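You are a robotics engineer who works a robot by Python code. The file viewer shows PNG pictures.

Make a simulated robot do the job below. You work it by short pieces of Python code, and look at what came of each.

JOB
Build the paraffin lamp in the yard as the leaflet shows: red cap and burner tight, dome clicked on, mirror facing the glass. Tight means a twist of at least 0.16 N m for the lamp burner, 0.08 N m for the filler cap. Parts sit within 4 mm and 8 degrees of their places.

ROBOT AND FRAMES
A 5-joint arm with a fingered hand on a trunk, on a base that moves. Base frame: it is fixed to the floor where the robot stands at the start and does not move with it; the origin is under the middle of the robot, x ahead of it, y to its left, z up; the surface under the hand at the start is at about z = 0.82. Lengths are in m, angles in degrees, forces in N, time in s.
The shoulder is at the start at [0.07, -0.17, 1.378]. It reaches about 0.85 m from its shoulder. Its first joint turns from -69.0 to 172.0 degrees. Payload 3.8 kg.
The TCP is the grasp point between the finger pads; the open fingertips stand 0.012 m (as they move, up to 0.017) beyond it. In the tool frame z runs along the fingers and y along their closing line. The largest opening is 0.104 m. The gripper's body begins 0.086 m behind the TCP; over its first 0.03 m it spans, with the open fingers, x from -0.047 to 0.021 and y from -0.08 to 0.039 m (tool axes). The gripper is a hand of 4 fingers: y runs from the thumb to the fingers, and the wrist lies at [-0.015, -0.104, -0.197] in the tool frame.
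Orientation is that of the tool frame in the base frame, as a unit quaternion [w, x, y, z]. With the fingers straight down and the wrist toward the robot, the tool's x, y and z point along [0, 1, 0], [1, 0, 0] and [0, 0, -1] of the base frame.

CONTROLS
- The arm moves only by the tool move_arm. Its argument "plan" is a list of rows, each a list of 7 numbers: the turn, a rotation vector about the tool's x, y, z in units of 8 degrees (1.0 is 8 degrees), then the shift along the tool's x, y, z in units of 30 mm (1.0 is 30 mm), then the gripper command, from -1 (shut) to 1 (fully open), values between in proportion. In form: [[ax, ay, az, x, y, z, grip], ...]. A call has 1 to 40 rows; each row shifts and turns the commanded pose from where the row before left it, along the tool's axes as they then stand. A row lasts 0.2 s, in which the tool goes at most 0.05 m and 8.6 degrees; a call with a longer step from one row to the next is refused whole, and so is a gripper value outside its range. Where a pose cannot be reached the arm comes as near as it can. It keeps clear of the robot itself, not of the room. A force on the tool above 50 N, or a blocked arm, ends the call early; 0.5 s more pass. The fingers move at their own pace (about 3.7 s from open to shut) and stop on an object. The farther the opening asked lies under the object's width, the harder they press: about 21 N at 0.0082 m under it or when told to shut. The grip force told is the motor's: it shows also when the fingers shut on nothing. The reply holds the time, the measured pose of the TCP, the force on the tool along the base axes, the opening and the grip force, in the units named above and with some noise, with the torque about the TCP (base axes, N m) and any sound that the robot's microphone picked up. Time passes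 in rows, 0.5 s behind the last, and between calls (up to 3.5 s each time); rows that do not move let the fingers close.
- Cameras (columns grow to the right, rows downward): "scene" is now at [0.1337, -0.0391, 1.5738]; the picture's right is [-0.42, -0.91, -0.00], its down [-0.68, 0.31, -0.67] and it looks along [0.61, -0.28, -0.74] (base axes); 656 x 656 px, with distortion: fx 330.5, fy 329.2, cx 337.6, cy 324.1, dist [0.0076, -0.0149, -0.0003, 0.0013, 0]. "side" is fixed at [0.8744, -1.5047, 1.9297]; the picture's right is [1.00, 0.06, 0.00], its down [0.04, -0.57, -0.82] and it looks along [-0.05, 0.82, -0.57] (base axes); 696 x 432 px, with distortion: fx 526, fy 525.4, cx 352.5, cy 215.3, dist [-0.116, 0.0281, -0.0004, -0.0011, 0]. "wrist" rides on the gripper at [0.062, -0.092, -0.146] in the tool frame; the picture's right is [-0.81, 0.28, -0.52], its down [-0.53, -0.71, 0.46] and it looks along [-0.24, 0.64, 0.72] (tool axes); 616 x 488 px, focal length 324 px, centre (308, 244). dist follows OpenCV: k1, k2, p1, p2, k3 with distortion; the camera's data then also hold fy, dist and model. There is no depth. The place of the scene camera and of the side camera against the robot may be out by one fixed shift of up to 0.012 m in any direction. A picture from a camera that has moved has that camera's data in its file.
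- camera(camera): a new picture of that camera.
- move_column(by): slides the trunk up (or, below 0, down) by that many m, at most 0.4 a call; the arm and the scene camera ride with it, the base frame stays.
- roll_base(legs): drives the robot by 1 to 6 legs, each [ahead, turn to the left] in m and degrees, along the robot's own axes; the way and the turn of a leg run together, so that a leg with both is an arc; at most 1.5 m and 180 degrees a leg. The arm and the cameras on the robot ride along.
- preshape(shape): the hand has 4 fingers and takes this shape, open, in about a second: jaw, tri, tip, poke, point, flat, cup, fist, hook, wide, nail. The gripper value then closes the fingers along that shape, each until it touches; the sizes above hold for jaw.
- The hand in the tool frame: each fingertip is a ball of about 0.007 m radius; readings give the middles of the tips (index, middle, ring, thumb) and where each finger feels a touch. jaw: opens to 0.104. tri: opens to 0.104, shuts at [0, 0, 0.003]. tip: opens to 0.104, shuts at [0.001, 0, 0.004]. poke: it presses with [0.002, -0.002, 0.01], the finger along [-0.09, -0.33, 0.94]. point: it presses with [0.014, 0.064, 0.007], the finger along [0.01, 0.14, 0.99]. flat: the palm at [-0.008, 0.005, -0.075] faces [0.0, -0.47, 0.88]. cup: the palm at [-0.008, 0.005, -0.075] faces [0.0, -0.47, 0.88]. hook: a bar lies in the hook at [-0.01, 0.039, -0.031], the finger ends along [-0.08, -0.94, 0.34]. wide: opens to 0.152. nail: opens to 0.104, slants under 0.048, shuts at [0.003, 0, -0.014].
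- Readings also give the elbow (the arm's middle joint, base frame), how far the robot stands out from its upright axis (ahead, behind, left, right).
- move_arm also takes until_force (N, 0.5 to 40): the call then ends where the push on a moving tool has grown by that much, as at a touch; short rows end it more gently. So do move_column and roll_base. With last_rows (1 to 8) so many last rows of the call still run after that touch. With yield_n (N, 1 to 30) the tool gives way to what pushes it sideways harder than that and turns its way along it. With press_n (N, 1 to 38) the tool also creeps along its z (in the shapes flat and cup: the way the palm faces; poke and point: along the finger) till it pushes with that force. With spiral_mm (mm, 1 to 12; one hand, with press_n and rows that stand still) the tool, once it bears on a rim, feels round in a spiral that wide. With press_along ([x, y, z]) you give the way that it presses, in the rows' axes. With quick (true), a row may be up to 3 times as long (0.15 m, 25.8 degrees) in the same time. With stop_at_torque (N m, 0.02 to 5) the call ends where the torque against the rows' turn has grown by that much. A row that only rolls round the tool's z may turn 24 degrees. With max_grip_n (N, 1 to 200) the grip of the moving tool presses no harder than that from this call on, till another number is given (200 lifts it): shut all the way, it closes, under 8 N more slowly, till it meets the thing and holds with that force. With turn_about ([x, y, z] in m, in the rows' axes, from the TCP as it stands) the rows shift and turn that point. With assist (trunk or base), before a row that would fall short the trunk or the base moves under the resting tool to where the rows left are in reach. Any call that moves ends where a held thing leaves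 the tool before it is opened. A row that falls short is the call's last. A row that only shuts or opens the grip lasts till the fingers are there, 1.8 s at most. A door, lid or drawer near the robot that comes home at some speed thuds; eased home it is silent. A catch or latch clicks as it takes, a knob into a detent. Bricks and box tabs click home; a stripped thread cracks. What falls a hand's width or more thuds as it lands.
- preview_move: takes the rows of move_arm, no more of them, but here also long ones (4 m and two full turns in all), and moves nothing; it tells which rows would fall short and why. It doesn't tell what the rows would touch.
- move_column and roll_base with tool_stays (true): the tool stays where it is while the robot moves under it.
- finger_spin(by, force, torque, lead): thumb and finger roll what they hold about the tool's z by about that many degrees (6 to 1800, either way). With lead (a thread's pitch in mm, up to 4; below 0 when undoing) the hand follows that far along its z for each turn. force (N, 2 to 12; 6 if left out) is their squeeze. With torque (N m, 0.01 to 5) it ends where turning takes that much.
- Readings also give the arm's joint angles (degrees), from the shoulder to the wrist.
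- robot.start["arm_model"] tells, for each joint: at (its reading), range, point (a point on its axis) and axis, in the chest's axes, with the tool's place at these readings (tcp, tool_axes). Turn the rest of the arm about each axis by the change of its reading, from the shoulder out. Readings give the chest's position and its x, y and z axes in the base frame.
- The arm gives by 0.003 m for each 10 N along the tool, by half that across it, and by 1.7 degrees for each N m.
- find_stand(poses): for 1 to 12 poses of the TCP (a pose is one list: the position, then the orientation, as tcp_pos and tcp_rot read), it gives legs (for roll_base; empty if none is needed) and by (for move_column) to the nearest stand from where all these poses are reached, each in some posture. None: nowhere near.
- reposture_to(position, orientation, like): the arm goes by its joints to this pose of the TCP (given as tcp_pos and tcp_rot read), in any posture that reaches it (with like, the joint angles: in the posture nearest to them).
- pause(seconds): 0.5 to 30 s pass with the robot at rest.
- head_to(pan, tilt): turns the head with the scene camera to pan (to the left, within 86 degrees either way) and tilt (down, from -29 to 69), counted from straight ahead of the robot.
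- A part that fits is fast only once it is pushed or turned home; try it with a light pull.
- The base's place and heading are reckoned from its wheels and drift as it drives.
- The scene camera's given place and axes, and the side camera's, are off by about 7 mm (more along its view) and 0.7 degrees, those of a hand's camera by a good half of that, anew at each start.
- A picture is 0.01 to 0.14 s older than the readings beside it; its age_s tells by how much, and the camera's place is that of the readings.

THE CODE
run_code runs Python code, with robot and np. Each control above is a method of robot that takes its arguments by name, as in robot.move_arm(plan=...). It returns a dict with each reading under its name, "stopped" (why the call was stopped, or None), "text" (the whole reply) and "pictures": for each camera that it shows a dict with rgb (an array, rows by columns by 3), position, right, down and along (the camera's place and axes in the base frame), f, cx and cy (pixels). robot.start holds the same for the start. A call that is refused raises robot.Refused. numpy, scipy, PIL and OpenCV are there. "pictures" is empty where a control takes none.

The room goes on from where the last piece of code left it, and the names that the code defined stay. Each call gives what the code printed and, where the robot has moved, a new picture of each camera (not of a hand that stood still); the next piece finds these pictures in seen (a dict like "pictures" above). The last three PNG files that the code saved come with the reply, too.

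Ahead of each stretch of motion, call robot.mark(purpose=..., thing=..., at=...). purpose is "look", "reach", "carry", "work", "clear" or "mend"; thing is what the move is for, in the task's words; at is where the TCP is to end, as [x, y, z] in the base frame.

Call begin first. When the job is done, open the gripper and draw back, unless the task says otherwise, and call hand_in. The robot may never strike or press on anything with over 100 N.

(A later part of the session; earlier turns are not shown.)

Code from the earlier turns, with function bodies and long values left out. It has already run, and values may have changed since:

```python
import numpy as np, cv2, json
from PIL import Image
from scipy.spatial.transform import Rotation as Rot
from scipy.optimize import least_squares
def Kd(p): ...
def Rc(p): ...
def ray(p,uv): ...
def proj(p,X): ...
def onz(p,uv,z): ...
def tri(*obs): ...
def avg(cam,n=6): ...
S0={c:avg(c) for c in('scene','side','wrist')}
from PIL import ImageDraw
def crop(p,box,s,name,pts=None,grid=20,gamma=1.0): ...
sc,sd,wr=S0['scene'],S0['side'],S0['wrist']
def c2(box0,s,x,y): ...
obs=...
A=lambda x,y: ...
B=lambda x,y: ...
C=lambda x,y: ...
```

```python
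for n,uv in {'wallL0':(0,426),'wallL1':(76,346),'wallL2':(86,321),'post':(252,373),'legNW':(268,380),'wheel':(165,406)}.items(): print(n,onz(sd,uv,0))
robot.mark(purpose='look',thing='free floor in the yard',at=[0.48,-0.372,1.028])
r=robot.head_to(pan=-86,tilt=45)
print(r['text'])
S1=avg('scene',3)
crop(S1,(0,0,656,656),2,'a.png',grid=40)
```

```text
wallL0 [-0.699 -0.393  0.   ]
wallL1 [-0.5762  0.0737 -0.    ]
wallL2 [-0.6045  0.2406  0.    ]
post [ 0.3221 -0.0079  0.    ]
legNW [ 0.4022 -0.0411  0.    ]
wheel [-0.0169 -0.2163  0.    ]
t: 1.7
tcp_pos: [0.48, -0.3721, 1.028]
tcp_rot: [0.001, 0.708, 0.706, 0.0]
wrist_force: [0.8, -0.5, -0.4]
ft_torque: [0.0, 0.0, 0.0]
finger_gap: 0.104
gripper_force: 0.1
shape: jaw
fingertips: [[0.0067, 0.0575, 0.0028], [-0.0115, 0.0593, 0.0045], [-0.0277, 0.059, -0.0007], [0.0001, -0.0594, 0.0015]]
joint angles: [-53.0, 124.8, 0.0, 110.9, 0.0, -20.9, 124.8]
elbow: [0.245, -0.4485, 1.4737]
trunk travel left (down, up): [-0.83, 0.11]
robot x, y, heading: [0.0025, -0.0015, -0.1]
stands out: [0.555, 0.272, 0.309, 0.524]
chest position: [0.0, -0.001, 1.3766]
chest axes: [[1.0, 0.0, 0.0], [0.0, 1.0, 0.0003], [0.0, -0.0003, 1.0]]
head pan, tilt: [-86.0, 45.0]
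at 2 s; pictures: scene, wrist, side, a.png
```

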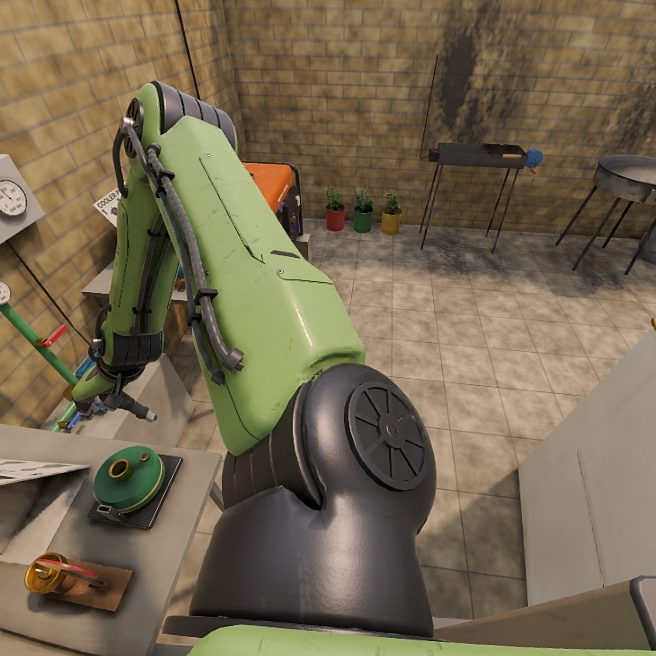

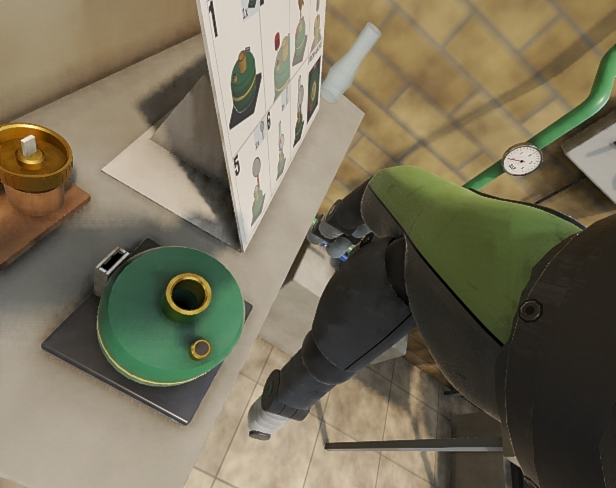

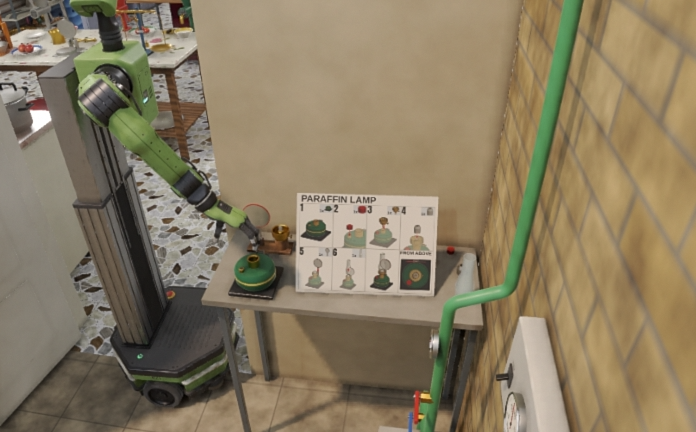

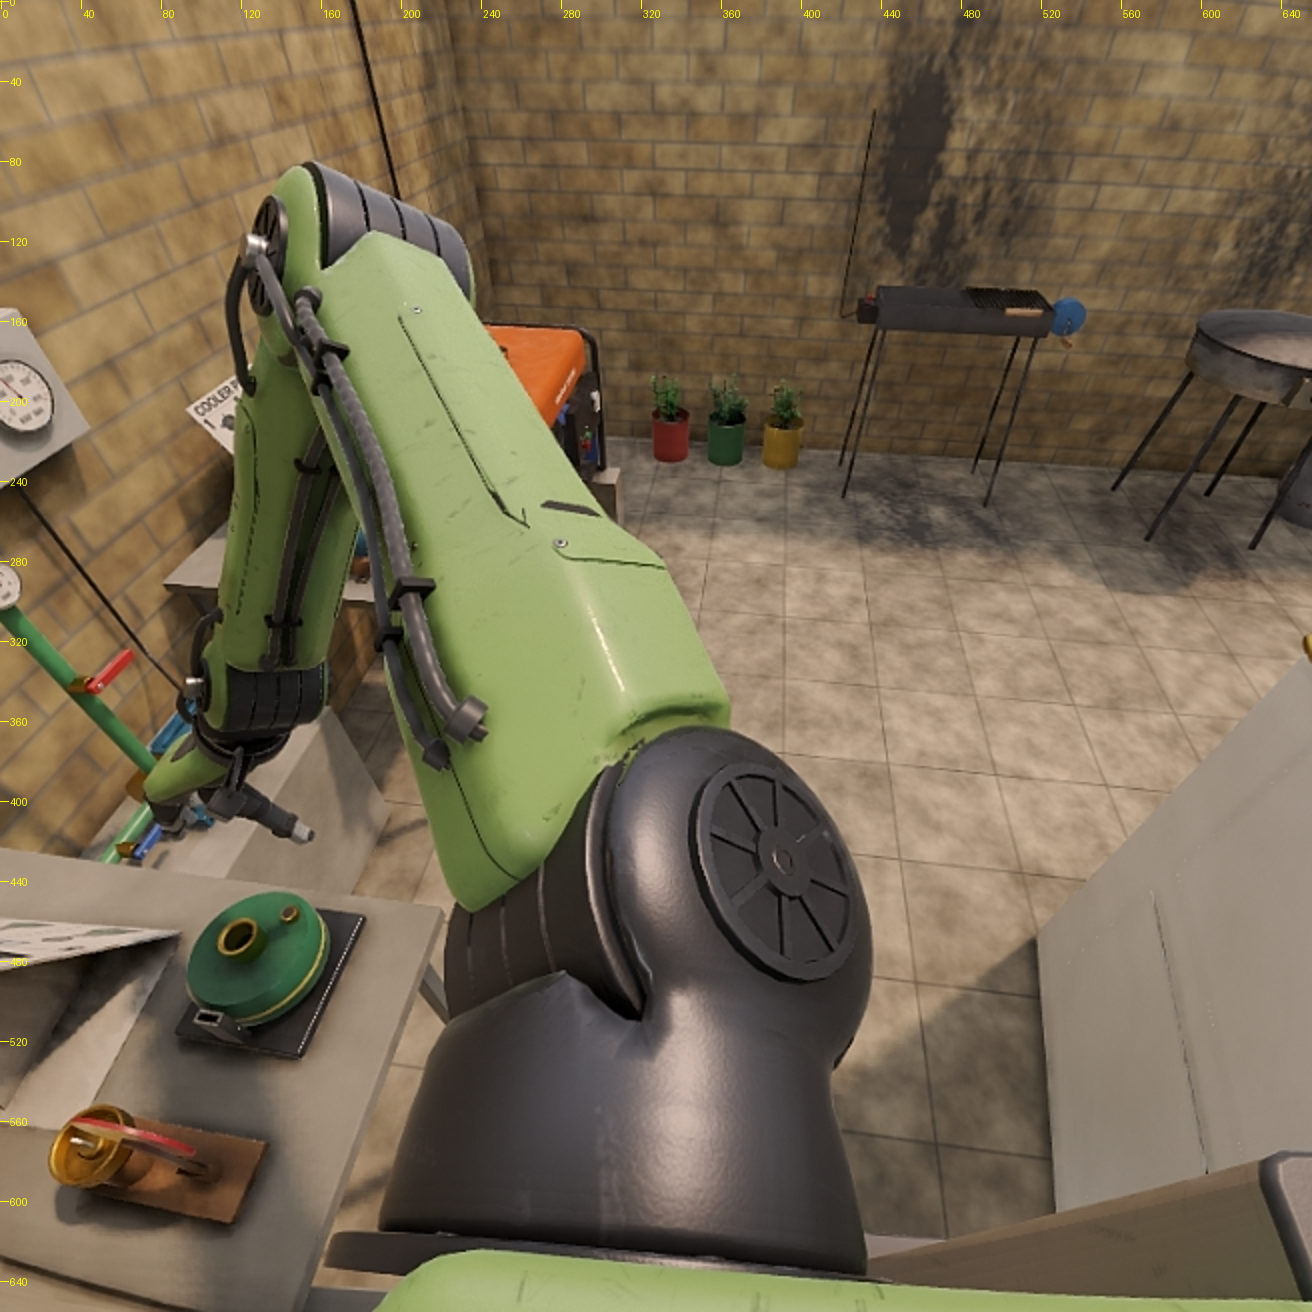

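```python
for n,uv in {'doorTip':(518,468),'doorB':(528,605),'plinth':(195,408),'plinth2':(177,446),'legSW':(222,510)}.items(): print(n,onz(S1,uv,0))
print('plinth',onz(sc,(430,368),0),onz(sc,(402,377),0))
print('plinthtop',tri((S1,(163,352)),(sc,(448,322))), onz(sd,(379,427),0.45), onz(sc,(379,337),0.45),onz(S1,(163,352),.45))
print('t2 corner far',tri((S1,(81.5,291)),(sc,(440.5,230))))
print('t2 corner near',onz(sc,(521,305),.8),onz(sc,(638,270),.8))
print('valve tip',tri((S1,(65,327)),(sc,(415,248))))
print('gauge',tri((S1,(2,292)),(sc,(404,200))))
print('box',tri((sc,(421,105)),(sd,(519,316))))
def ortho(p,z,xr,yr,res=0.002):
    xs=np.arange(xr[0],xr[1],res); ys=np.arange(yr[1],yr[0],-res)
    X,Y=np.meshgrid(xs,ys); Pt=np.c_[X.ravel(),Y.ravel(),np.full(X.size,z)]
    c=(Pt-p['position'])@Rc(p).T
    uv=proj(p,Pt); bad=(c[:,2]<0.01)|(np.hypot(c[:,0],c[:,1])/np.maximum(c[:,2],1e-6)>1.6); uv[bad]=-10
    m=uv.reshape(X.shape+(2,)).astype('float32')
    return cv2.remap(np.asarray(p['rgb']).astype('uint8'),m[...,0],m[...,1],cv2.INTER_CUBIC)
def orthosave(p,z,xr,yr,res,name,g=0.1):
    im=Image.fromarray(ortho(p,z,xr,yr,res)); d=ImageDraw.Draw(im,'RGBA')
    for x in np.arange(np.ceil(xr[0]/g)*g,xr[1],g):
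        X=(x-xr[0])/res; d.line([X,0,X,im.height],fill=(0,255,255,60)); d.text((X+1,1),'%.2f'%x,fill='yellow')
    for y in np.arange(np.ceil(yr[0]/g)*g,yr[1],g):
        Y=(yr[1]-y)/res; d.line([0,Y,im.width,Y],fill=(0,255,255,60)); d.text((1,Y),'%.2f'%y,fill='yellow')
    im.save(name)
orthosave(sc,0,(-0.9,1.3),(-1.8,0.4),0.002,'a.png')
orthosave(S1,0,(-0.9,1.3),(-1.8,0.4),0.002,'b.png')
orthosave(sd,0.22,(-0.5,0.6),(-0.5,0.5),0.001,'c.png')
```

```text
doorTip [-0.7446 -0.7714  0.    ]
doorB [-0.6288 -0.2615  0.    ]
plinth [ 0.888  -0.9768 -0.    ]
plinth2 [ 0.8978 -0.7634 -0.    ]
legSW [ 0.5859 -0.498   0.    ]
plinth [ 0.8877 -0.9693  0.    ] [ 0.9031 -0.7918  0.    ]
plinthtop (array([ 0.6822, -0.7412,  0.7258]), [array([-1. ,  7.4]), array([ 5.6, -4.5])]) [ 0.8974 -0.5409  0.45  ] [ 0.9031 -0.5967  0.45  ] [ 0.8988 -0.9911  0.45  ]
t2 corner far (array([ 1.2683, -1.1477,  0.6423]), [array([0.6, 1.7]), array([ 0.7, -1.5])])
t2 corner near [ 0.5865 -0.9175  0.8   ] [ 0.5423 -1.4512  0.8   ]
valve tip (array([ 1.0652, -0.8331,  0.7516]), [array([0.6, 1.3]), array([ 0.5, -1.1])])
gauge (array([ 1.2246, -0.8554,  0.8853]), [array([0.6, 1. ]), array([ 0.3, -0.9])])
box (array([ 1.1414, -0.809 ,  1.2468]), [array([1.8, 2.8]), array([ 3.3, -4.4])])
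at 2 s; pictures: a.png, b.png, c.png
```

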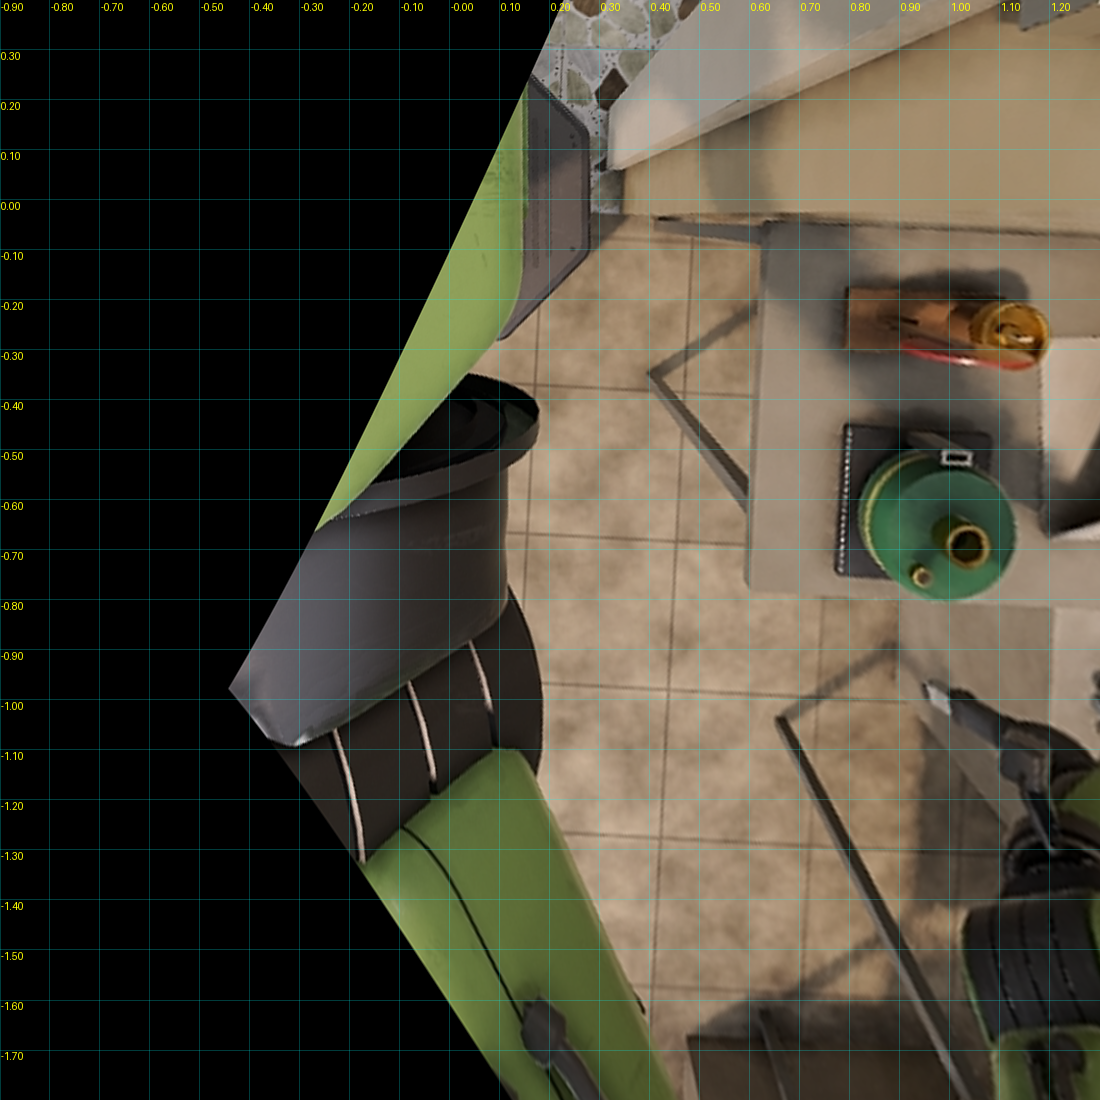

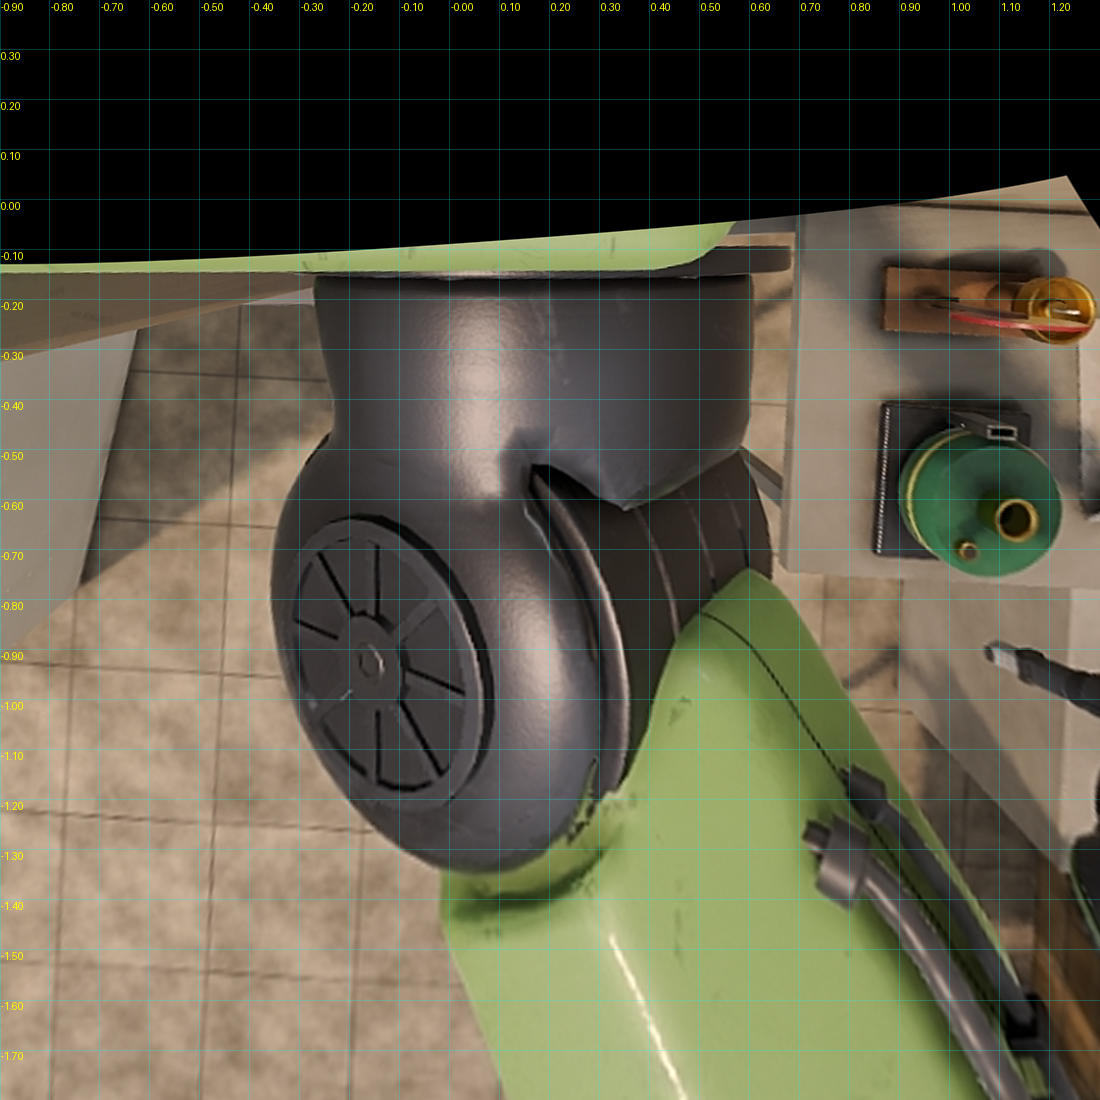

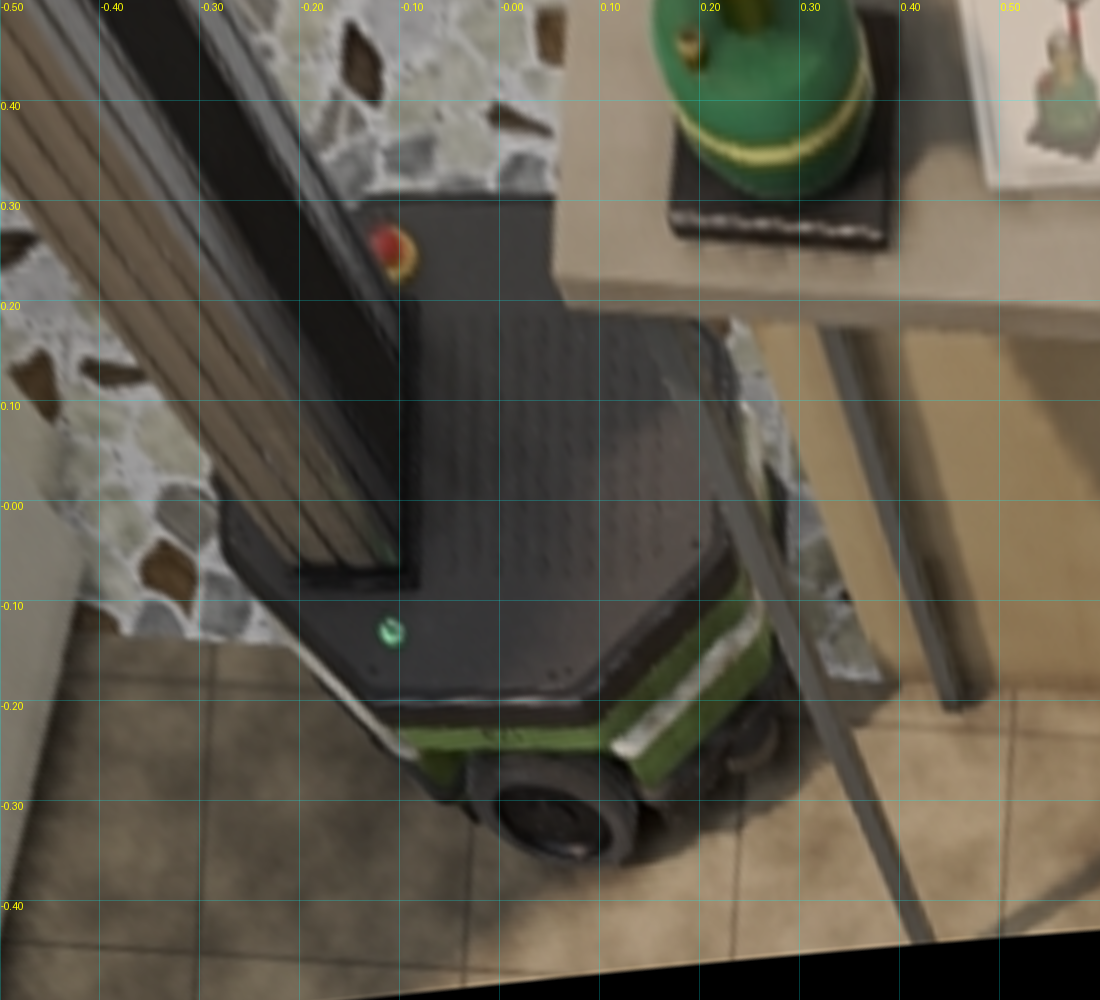

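```python
AM=robot.start['arm_model']
IDX=[0,1,3,5,6]
q0=np.array(AM['at'])[IDX]; PT=np.array(AM['point'])[IDX]; AX=np.array(AM['axis'])[IDX]; AX/=np.linalg.norm(AX,axis=1)[:,None]
RNG=np.array(AM['range'])[IDX]
T0=np.eye(4); T0[:3,:3]=Rot.from_matrix(np.array(AM['tool_axes']).T).as_matrix(); T0[:3,3]=AM['tcp']
def skew(a): return np.array([[0,-a[2],a[1]],[a[2],0,-a[0]],[-a[1],a[0],0]])
SK=[skew(a) for a in AX]; SK2=[s@s for s in SK]
def fkall(q):
    T=np.eye(4); out=[]
    for i in range(5):
        th=np.radians(q[i]-q0[i]); R=np.eye(3)+np.sin(th)*SK[i]+(1-np.cos(th))*SK2[i]
        M=np.eye(4); M[:3,:3]=R; M[:3,3]=PT[i]-R@PT[i]; T=T@M; out.append(T)
    return out
def fk(q): return fkall(q)[-1]@T0
def chestT(x,y,h,z):
    T=np.eye(4); T[:3,:3]=Rot.from_euler('z',h,degrees=True).as_matrix(); T[:3,3]=[x,y,z]; return T
def q2R(q): return Rot.from_quat([q[1],q[2],q[3],q[0]]).as_matrix()
def R2q(R):
    q=Rot.from_matrix(R).as_quat(); return [float(q[3]),float(q[0]),float(q[1]),float(q[2])]
def Rdown(yaw):  # tool y heading = yaw
    a=np.radians(yaw); y=np.array([np.cos(a),np.sin(a),0]); z=np.array([0,0,-1.]); return np.c_[np.cross(y,z),y,z]
Z=fkall(np.zeros(5))
for i in range(5): print(i,(Z[i]@np.r_[PT[i],1])[:3],Z[i][:3,:3]@AX[i])
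print(fk(np.zeros(5)))
for plan in ([[0,0,1,0,0,0,1]]*10,[[0,0,-1,0,0,0,1]]*10,[[0,0,0,0,0,-1,1]]*10,[[0,0,0,0,0,1,1]]*10):
    r=robot.preview_move(plan=plan); print({k:v for k,v in r.items() if k!='pictures'})
crop(sd,(60,50,290,270),5,'a.png')
crop(sc,(380,220,560,380),6,'b.png')
crop(S1,(50,290,200,440),7,'c.png')
```

```text
0 [ 0.0699 -0.1001  0.0001] [ 0.     -1.      0.0003]
1 [ 0.0699 -0.1692  0.0001] [-1.     -0.     -0.0001]
2 [ 0.0996 -0.1693 -0.3394] [-0.     -1.      0.0003]
3 [ 0.07   -0.1693 -0.6229] [-0.     -1.      0.0003]
4 [ 0.07   -0.1694 -0.6779] [ 0.     -0.0002 -1.    ]
[[ 0.0001  0.7987 -0.6018  0.0348]
 [ 1.     -0.0002 -0.0001 -0.1545]
 [-0.0002 -0.6018 -0.7987 -0.8433]
 [ 0.      0.      0.      1.    ]]
{'stopped': None, 'text': "would fall short: row 1, 2, 3, 4, 5, 6, 7, 8, 9, 10 (row 1: the arm can't take that pose from this posture; short by 0.002 m and 6.0 degrees; no clear posture reaches the last pose from here; with assist the robot looks for a place from which the rows are in reach)\nfingertips at the last pose, as now bent (base frame): [[0.495, -0.429, 1.025], [0.479, -0.433, 1.024], [0.462, -0.436, 1.028], [0.469, -0.315, 1.026]]", 'would fall short': "row 1, 2, 3, 4, 5, 6, 7, 8, 9, 10 (row 1: the arm can't take that pose from this posture; short by 0.002 m and 6.0 degrees; no clear posture reaches the last pose from here; with assist the robot looks for a place from which the rows are in reach)", 'fingertips at the last pose, as now bent (base frame)': [[0.495, -0.429, 1.025], [0.479, -0.433, 1.024], [0.462, -0.436, 1.028], [0.469, -0.315, 1.026]]}
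{'stopped': None, 'text': "would fall short: row 1, 2, 3, 4, 5, 6, 7, 8, 9, 10 (row 1: the arm can't take that pose from this posture; short by 0.001 m and 6.0 degrees; the last pose is in reach with the trunk moved by -0.35 m; with assist the robot looks for a place from which the rows are in reach)\nfingertips at the last pose, as now bent (base frame): [[0.483, -0.315, 1.025], [0.5, -0.317, 1.024], [0.517, -0.32, 1.028], [0.469, -0.431, 1.026]]", 'would fall short': "row 1, 2, 3, 4, 5, 6, 7, 8, 9, 10 (row 1: the arm can't take that pose from this posture; short by 0.001 m and 6.0 degrees; the last pose is in reach with the trunk moved by -0.35 m; with assist the robot looks for a place from which the rows are in reach)", 'fingertips at the last pose, as now bent (base frame)': [[0.483, -0.315, 1.025], [0.5, -0.317, 1.024], [0.517, -0.32, 1.028], [0.469, -0.431, 1.026]]}
{'stopped': None, 'text': "would fall short: row 1, 2, 3, 4, 5, 6, 7, 8, 9, 10 (row 1: the arm can't take that pose from this posture; short by 0.029 m and 0.0 degrees; no clear posture reaches the last pose from here; with assist the robot looks for a place from which the rows are in reach)\nfingertips at the last pose, as now bent (base frame): [[0.537, -0.367, 1.325], [0.538, -0.384, 1.324], [0.538, -0.401, 1.328], [0.42, -0.373, 1.326]]", 'would fall short': "row 1, 2, 3, 4, 5, 6, 7, 8, 9, 10 (row 1: the arm can't take that pose from this posture; short by 0.029 m and 0.0 degrees; no clear posture reaches the last pose from here; with assist the robot looks for a place from which the rows are in reach)", 'fingertips at the last pose, as now bent (base frame)': [[0.537, -0.367, 1.325], [0.538, -0.384, 1.324], [0.538, -0.401, 1.328], [0.42, -0.373, 1.326]]}
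{'stopped': None, 'text': "would fall short: row 1, 2, 3, 4, 5, 6, 7, 8, 9, 10 (row 1: the arm can't take that pose from this posture; short by 0.028 m and 0.0 degrees; the last pose is in reach with the trunk moved by -0.3 m; with assist the robot looks for a place from which the rows are in reach)\nfingertips at the last pose, as now bent (base frame): [[0.537, -0.367, 0.725], [0.538, -0.384, 0.724], [0.538, -0.401, 0.728], [0.42, -0.373, 0.726]]", 'would fall short': "row 1, 2, 3, 4, 5, 6, 7, 8, 9, 10 (row 1: the arm can't take that pose from this posture; short by 0.028 m and 0.0 degrees; the last pose is in reach with the trunk moved by -0.3 m; with assist the robot looks for a place from which the rows are in reach)", 'fingertips at the last pose, as now bent (base frame)': [[0.537, -0.367, 0.725], [0.538, -0.384, 0.724], [0.538, -0.401, 0.728], [0.42, -0.373, 0.726]]}
at 2 s; pictures: scene, wrist, side, a.png, b.png, c.png
```

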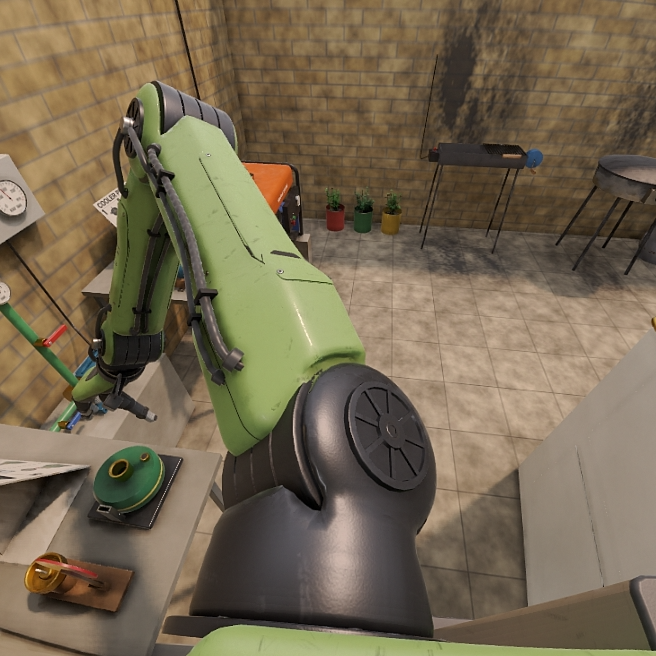

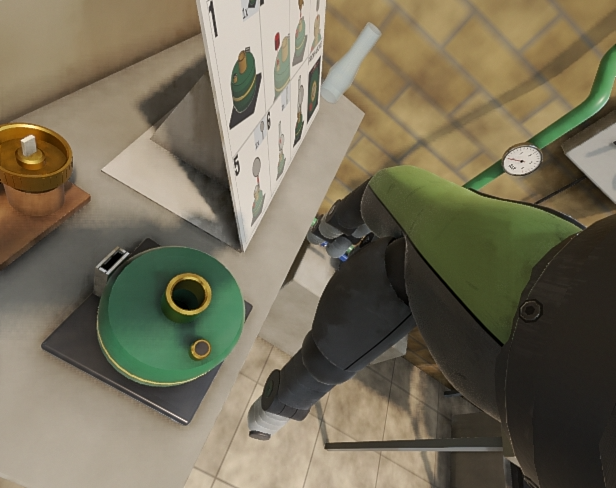

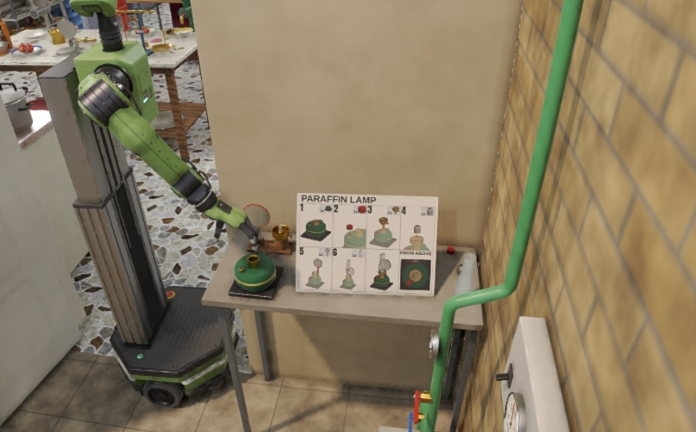

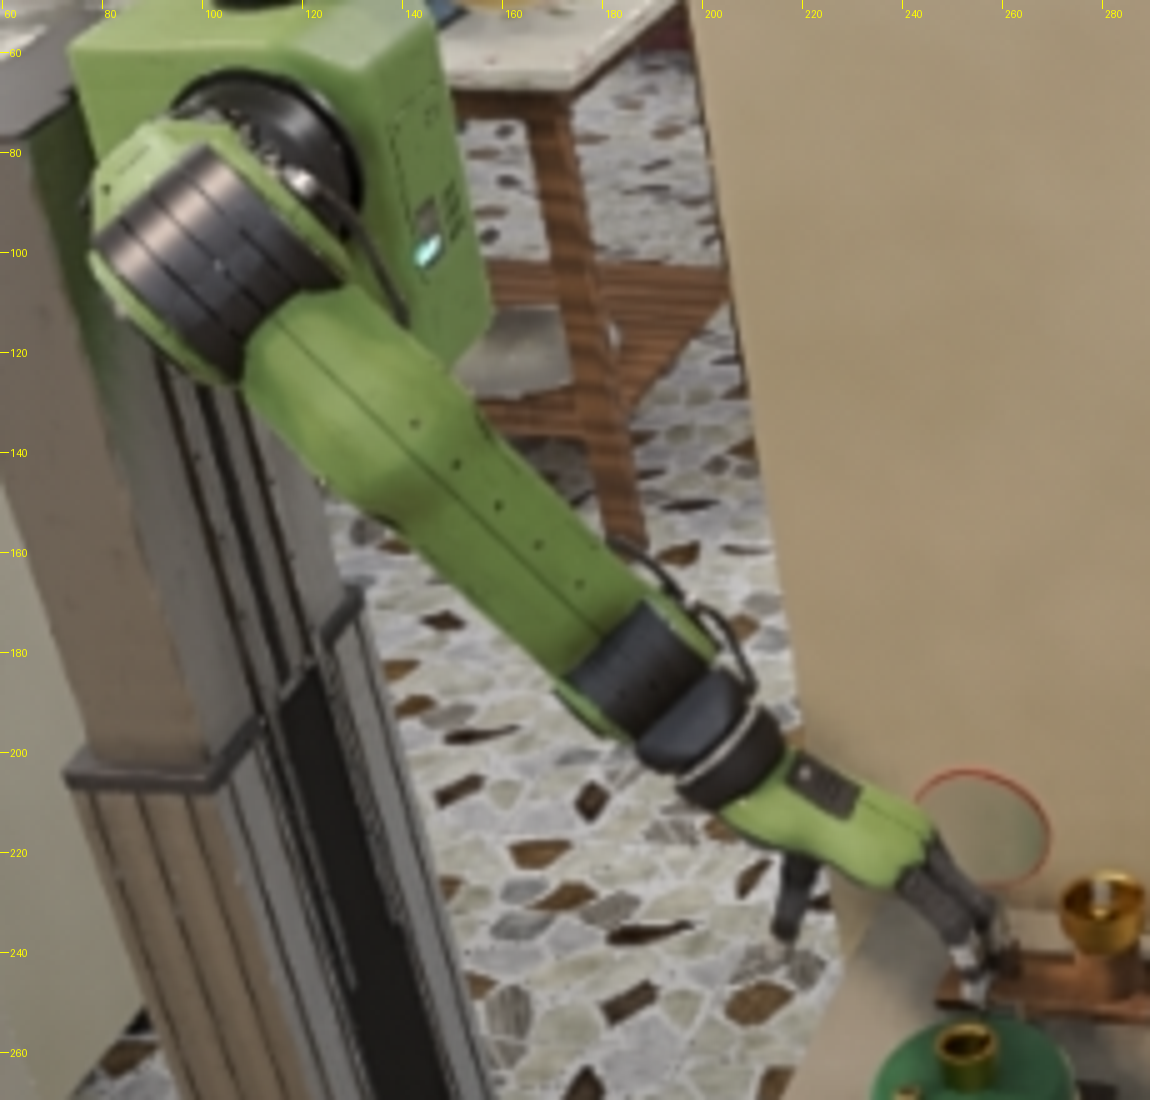

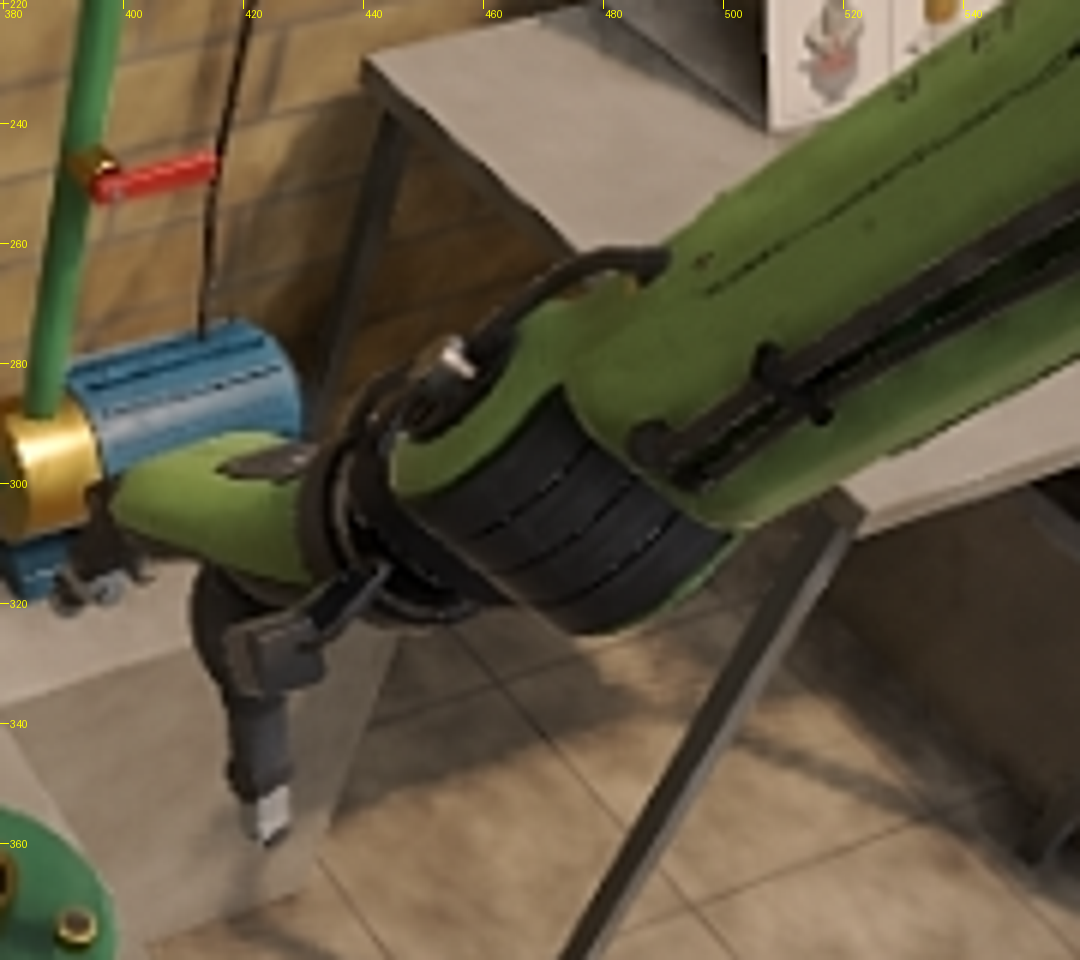

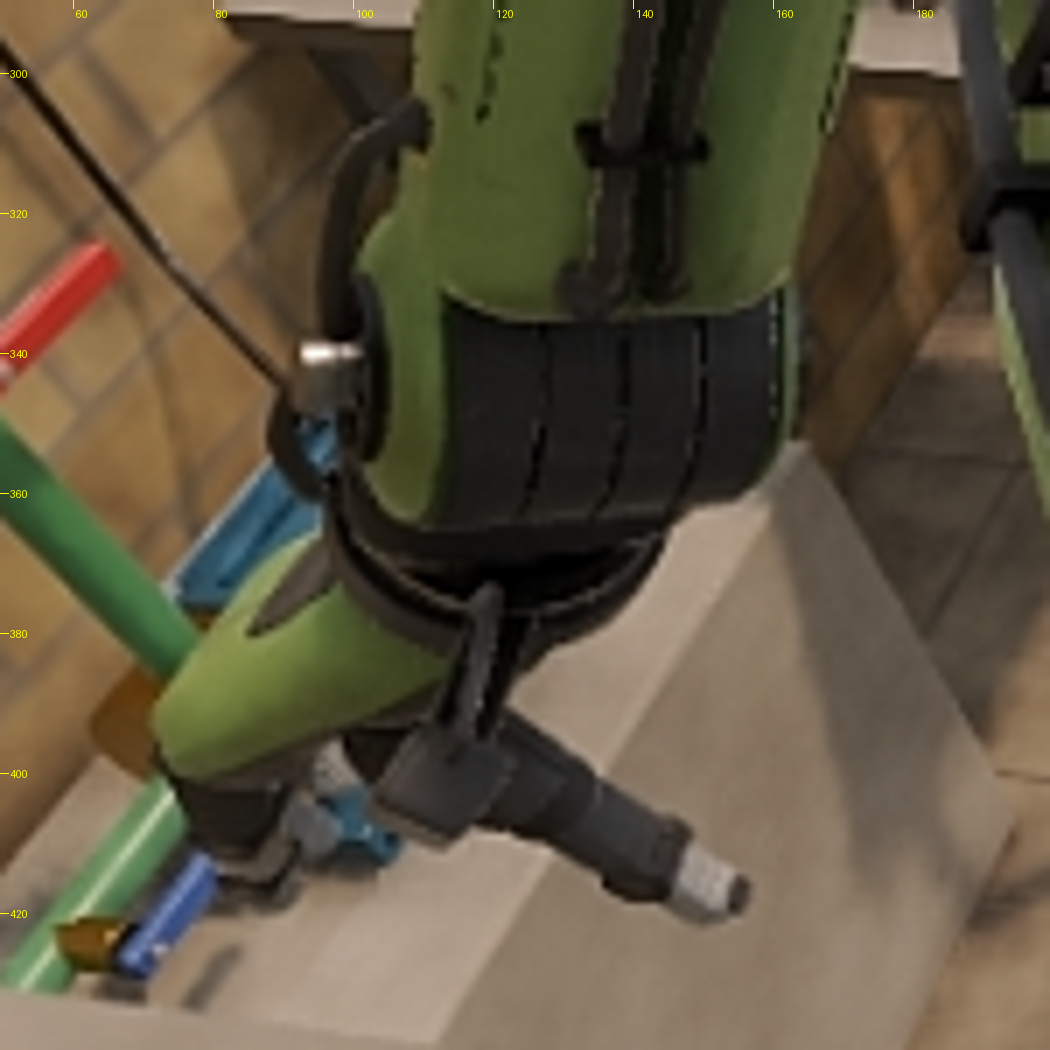

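```python
def pv(plan):
    r=robot.preview_move(plan=plan); return r['text'].split('\nfingertips')[0]
for plan in ([[0,0,0,0,0,0.1,1]]*10,[[0,0,0.1,0,0,0,1]]*10,[[0,0,0,0.1,0,0,1]]*10,[[0,0,0,0,0.1,0,1]]*10):
    print(plan[0],pv(plan))
SH=np.array([0.0699,-0.1692,0.0001])
Tz=fk(np.zeros(5)); Wz=(Z[3]@np.r_[PT[3],1])[:3]; Ez=(Z[2]@np.r_[PT[2],1])[:3]
Wt=Tz[:3,:3].T@(Wz-Tz[:3,3]); At=Tz[:3,:3].T@np.array([0,0,-1.]); print(Wt,At)
def ik5(p,qi,zt=np.array([0,0,-1.]),off=np.zeros(3)):
    # position + tool z direction (chest frame), yaw free
    def f(q):
        T=fk(q); return np.r_[(T[:3,3]+T[:3,:3]@off-p),0.2*(T[:3,2]-zt)]
    s=least_squares(f,np.clip(qi,RNG[:,0]+1e-3,RNG[:,1]-1e-3),bounds=(RNG[:,0],RNG[:,1]),xtol=1e-10,ftol=1e-12,gtol=1e-14,max_nfev=60)
    return s.x,np.linalg.norm(s.fun)
def yawof(R): return np.degrees(np.arctan2(R[1,1],R[0,1]))
rng=np.random.default_rng(0)
def allik(p,n=25,zt=np.array([0,0,-1.])):
    out=[]
    for i in range(n):
        q,e=ik5(np.array(p),rng.uniform(RNG[:,0],RNG[:,1]),zt)
        if e<1e-4 and not any(np.abs(q-o).max()<1 for o in out): out.append(q)
    return out
import time;t=time.time()
for p in [(0.45,-0.155,-0.3),(0.45,-0.155,-0.45),(0.45,-0.25,-0.35),(0.45,-0.05,-0.35),(0.7,-0.155,-0.35),(0.7,-0.05,-0.35),(0.7,0.05,-0.35),(0.6,0.15,-0.3),(0.7,-0.25,-0.35)]:
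    print(p)
    for q in allik(p): print('   ',q.round(1),'yaw %.1f'%yawof(fk(q)),'E',(fkall(q)[2]@np.r_[PT[2],1])[:3].round(3))
print(time.time()-t)
```

```text
[0, 0, 0, 0, 0, 0.1, 1] would fall short: row 2, 4, 6, 8, 10 (row 2: the arm can't take that pose from this posture; short by 0.004 m and 0.0 degrees; no clear posture reaches the last pose from here; it does with the tool turned by [0.0, -30.0, 0.0] degrees about the base axes; with assist the robot looks for a place from which the rows are in reach)
[0, 0, 0.1, 0, 0, 0, 1] every row is in reach
[0, 0, 0, 0.1, 0, 0, 1] would fall short: row 7 (row 7: the arm can't take that pose from this posture; short by 0.005 m and 0.0 degrees; no clear posture reaches the last pose from here; it does with the tool turned by [11.0, 11.0, 0.0] degrees about the base axes; with assist the robot looks for a place from which the rows are in reach)
[0, 0, 0, 0, 0.1, 0, 1] would fall short: row 3, 7 (row 3: the arm can't take that pose from this posture; short by 0.004 m and 0.0 degrees; no clear posture reaches the last pose from here; it does with the tool turned by [-30.0, 0.0, 0.0] degrees about the base axes; with assist the robot looks for a place from which the rows are in reach)
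[-0.0149 -0.1045 -0.1972] [0.0002 0.6018 0.7987]
(0.45, -0.155, -0.3)
    [  11.8    0.1  135.8 -110.6    0.2] yaw -0.2 E [ 0.168 -0.17  -0.326]
(0.45, -0.155, -0.45)
    [ -4.3   0.1 118.2 -76.9   0.2] yaw -0.1 E [ 0.074 -0.17  -0.341]
(0.45, -0.25, -0.35)
    [   4.3   16.5  129.8 -100.7   28.1] yaw -24.3 E [ 0.124 -0.266 -0.322]
(0.45, -0.05, -0.35)
    [   6.4  -17.7  126.7 -100.3  -30. ] yaw 26.8 E [ 0.136 -0.066 -0.318]
(0.7, -0.155, -0.35)
    [ 42.5   0.1  69.2 -74.7   0.1] yaw -0.1 E [ 0.321 -0.17  -0.23 ]
(0.7, -0.05, -0.35)
    [ 44.6  -9.1  64.2 -72.7 -10.8] yaw 15.1 E [ 0.327 -0.115 -0.218]
(0.7, 0.05, -0.35)
    [ 49.9 -17.   51.6 -67.2 -18.2] yaw 27.8 E [ 0.338 -0.07  -0.186]
(0.6, 0.15, -0.3)
(0.7, -0.25, -0.35)
    [ 42.9   8.5  67.7 -74.3  10.3] yaw -14.1 E [ 0.32  -0.219 -0.226]
3.2758820056915283
at 2 s; pictures: scene, wrist, side
```

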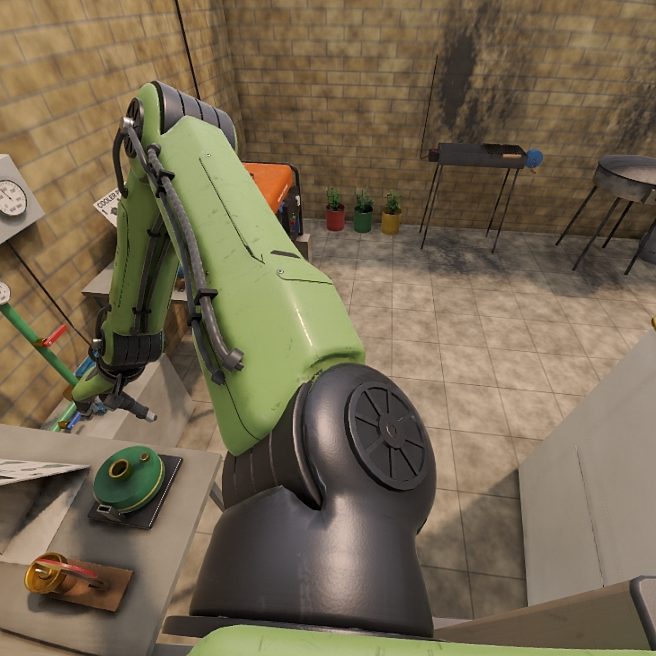

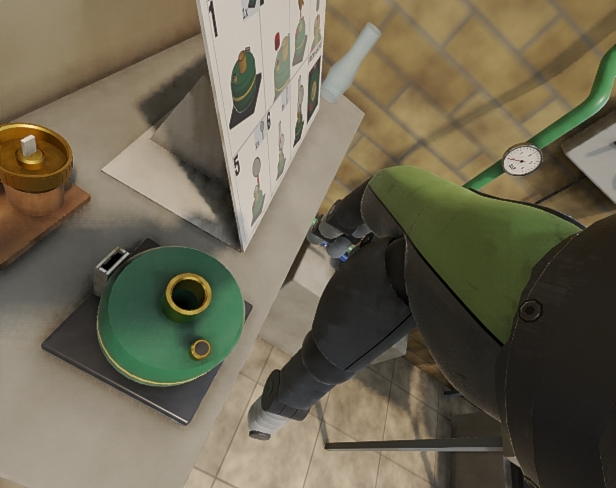

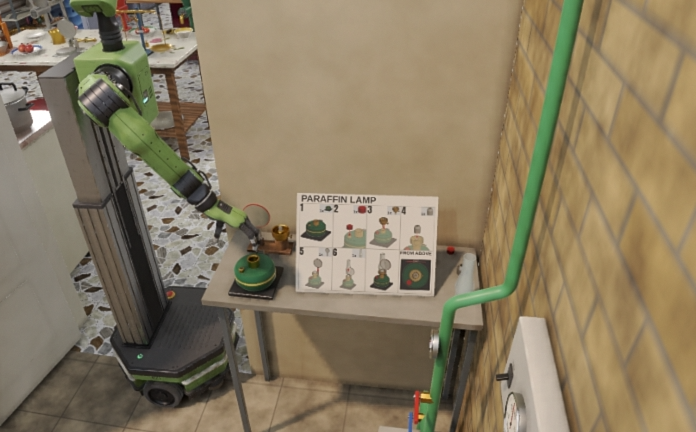

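```python
from scipy.optimize import minimize
def hand_spheres(g=0.05):
    L=[(-0.015,-0.104,-0.197,0.047),(-0.015,-0.071,-0.153,0.04),(-0.013,-0.04,-0.125,.033),(-0.013,-0.01,-0.105,.033),(-0.012,0.02,-0.085,.033)]
    for x,xt in((0.012,0.006),(-0.012,-0.011),(-0.036,-0.028)):
        L+=[(x,0.035+g*0.1,-0.06,.012),((x+xt)/2,0.03+g*0.3,-0.028,.011),(xt,g/2+.007,0.003,.008)]
    L+=[(0,-0.04,-0.09,.016),(0,-0.03-g*0.22,-0.05,.013),(0,-0.018-g*0.38,-0.022,.011),(0,-g/2-.007,0.002,.008)]
    L+=[(0.064,-0.098,-0.153,.024)]
    return np.array(L)
def seg(P,a,b):
    a=np.array(a);b=np.array(b);t=np.clip((P-a)@(b-a)/((b-a)@(b-a)),0,1); return np.linalg.norm(P-a-t[:,None]*(b-a),axis=1)
def box(P,c,R,h):
    d=np.abs((P-c)@R)-h; return np.linalg.norm(np.maximum(d,0),axis=1)+np.minimum(d.max(1),0)
RZ=lambda a:Rot.from_euler('z',a,degrees=True).as_matrix()
RR=RZ(-3.3)
WD=dict(BL=np.array([0.628,-0.342,0.822]),BR=np.array([1.046,-0.337,0.822]),TR=np.array([1.044,-0.186,1.088]),glass=np.array([1.132,-0.337]),dome=np.array([1.135,-0.215]),corner=np.array([1.218,-0.075,0]),tank=np.array([0.503,-0.312]),burner=np.array([0.555,-0.14]),mirror=np.array([0.475,-0.137,0.975]))
def world(P):
    D={}
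    u=WD['BR']-WD['BL'];v=WD['TR']-WD['BR'];lu,lv=np.linalg.norm(u),np.linalg.norm(v)
    R=np.c_[u/lu,v/lv,np.cross(u/lu,v/lv)]
    D['leaf']=box(P,(WD['BL']+WD['TR'])/2,R,np.array([lu/2,lv/2,0.002]))
    D['prop']=box(P,(WD['BL']+WD['BR'])/2+[0,0.14,0.08],np.eye(3),np.array([.14,.04,.1]))
    D['nwall']=-(P-WD['corner'])@RR[:,1]; D['ewall']=-(P-WD['corner'])@RR[:,0]
    if WD.get('glass') is not None:
        D['glass']=np.minimum(seg(P,[*WD['glass'],.82],[*WD['glass'],.975])-.022,seg(P,[*WD['glass'],.82],[*WD['glass'],.88])-.03)
    D['pipe']=np.min([seg(P,(1.027,-.693,.4),(1.027,-.693,1.145))-.02,seg(P,(1.027,-.693,1.145),(1.141,-.703,1.2))-.02,seg(P,(1.141,-.703,1.2),(1.141,-.703,2.5))-.02,seg(P,(1.005,-.695,1.02),(1.02,-.695,1.02))-.035,seg(P,(1.0,-.695,.8),(1.0,-.79,.8))-.02],0)
    D['sbox']=box(P,np.array([1.16,-.93,1.15]),RR,np.array([.06,.13,.11]))
    D['t2']=box(P,np.array([.88,-1.33,.4]),RR,np.array([.29,.33,.36]))
    return D
def robot_spheres(q,Tc,g=0.05):
    F=fkall(q); T=Tc@F[-1]@T0; H=hand_spheres(g)
    Ph=H[:,:3]@T[:3,:3].T+T[:3,3]
    S=(Tc@np.r_[SH,1])[:3]; E=(Tc@F[2]@np.r_[PT[2],1])[:3]; W=Ph[0]
    t=np.linspace(0,1,8)[:,None]
    P=np.r_[Ph,S+t*(E-S),E+t*(W-E)]
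    r=np.r_[H[:,3],np.linspace(.07,.06,8),np.linspace(.06,.04,8)]
    return P,r,T
def clear(q,Tc,g=0.05):
    P,r,T=robot_spheres(q,Tc,g); D=world(P)
    return {k:(round(float((v-r).min()),3),int((v-r).argmin())) for k,v in D.items()}
OCT=np.array([(0.24,0.1),(0.1,0.25),(-0.1,0.25),(-0.25,0.1),(-0.25,-0.1),(-0.1,-0.25),(0.1,-0.25),(0.24,-0.1)])
def baseclear(x,y,h):
    c=np.array([x,y]); R=0.275
    o=OCT@RZ(h)[:2,:2].T+c
    return np.array([np.linalg.norm(c-[0.397,-0.36])-.02-R,np.linalg.norm(c-[0.66,-1.045])-.02-R,(0.915+0.058*(o[:,1]+0.54)-o[:,0]).min()-0.005])
def search(tgt,tilt=0,n=60,lifts=(0,),seed=0,bm=0.03):
    rg=np.random.default_rng(seed); res=[]
    lo=np.r_[0.3,-0.9,-40,0.95,RNG[:,0]+2];hi=np.r_[0.68,-0.55,170,1.48,RNG[:,1]-2]; scl=np.r_[.1,.1,20,.1,np.full(5,20.)]
    def un(v): x=v[:9]*scl; return x
    def eq(v):
        x=un(v);T=chestT(*x[:4])@fk(x[4:9]); 
        return np.r_[10*(T[:3,3]-tgt),T[2,1],T[2,0]-np.sin(np.radians(tilt))]
    def iq(v):
        x=un(v);P,r,T=robot_spheres(x[4:9],chestT(*x[:4]))
        o=[]
        for l in lifts:
            D=world(P+[0,0,l]); o+=[D['leaf']-r]+[[(d-r).min()] for k,d in D.items() if k not in('leaf','nwall')]+[[(D['nwall']-r).min()+0.05]]
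        return np.r_[10*np.concatenate(o)-v[9],10*(baseclear(*x[:3])-bm),-T[2,2]-.1]
    for i in range(n):
        x0=rg.uniform(lo,hi); x0[:2]=[.58,-.68]
        s=least_squares(lambda v:np.r_[eq(v),(chestT(*un(v)[:4])@fk(un(v)[4:9]))[2,2]+np.cos(np.radians(tilt))],x0/scl,bounds=(lo/scl,hi/scl),max_nfev=30)
        if s.cost>1e-3: continue
        s=minimize(lambda v:-v[9],np.r_[s.x,-0.5],method='SLSQP',bounds=list(zip(lo/scl,hi/scl))+[(-2,2)],constraints=[{'type':'eq','fun':eq},{'type':'ineq','fun':iq}],options={'maxiter':50})
        if np.abs(eq(s.x)).max()<5e-3 and iq(s.x).min()>-5e-3: res.append((s.x[9]/10,un(s.x)))
    res.sort(key=lambda a:-a[0]); out=[]
    for c,x in res:
        if any(np.abs((x-o)/scl).max()<0.5 for _,o in out): continue
        out.append((c,x))
    for c,x in out[:5]:
        Tc=chestT(*x[:4]); print('%.3f'%c,x[:4].round(3),x[4:].round(0),'yaw %.0f'%yawof(Tc@fk(x[4:])),{k:v for k,v in clear(x[4:],Tc).items() if v[0]<0.06})
    return out
t=time.time()
o=search(np.array([1.112,-0.115,0.835]),0,n=30); print(time.time()-t)
```

```text
0.014 [  0.607  -0.613 112.894   1.322] [-54.  78.  73.  -3. 107.] yaw 78 {'leaf': (0.014, 18), 'prop': (0.028, 18), 'nwall': (-0.011, 6), 'ewall': (0.05, 11)}
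0.009 [ 0.584 -0.626 86.378  1.081] [-47. 123.  74.  29. 109.] yaw 105 {'leaf': (0.009, 18), 'nwall': (-0.018, 12), 'ewall': (0.009, 0), 'glass': (0.052, 32)}
0.009 [ 0.547 -0.65  90.999  1.065] [-49. 119.  59.  40. 108.] yaw 105 {'leaf': (0.009, 18), 'nwall': (-0.018, 12), 'ewall': (0.009, 0), 'glass': (0.045, 32)}
0.009 [ 0.505 -0.674 98.692  1.006] [-51. 114.  33.  61. 109.] yaw 105 {'leaf': (0.009, 18), 'nwall': (-0.018, 12), 'ewall': (0.009, 0), 'glass': (0.036, 32)}
0.009 [ 0.626 -0.59  86.477  1.148] [-48. 118.  88.  14. 104.] yaw 105 {'leaf': (0.009, 18), 'nwall': (-0.018, 12), 'ewall': (0.009, 0)}
3.9741311073303223
at 2 s; pictures: none, as the robot has not moved
```

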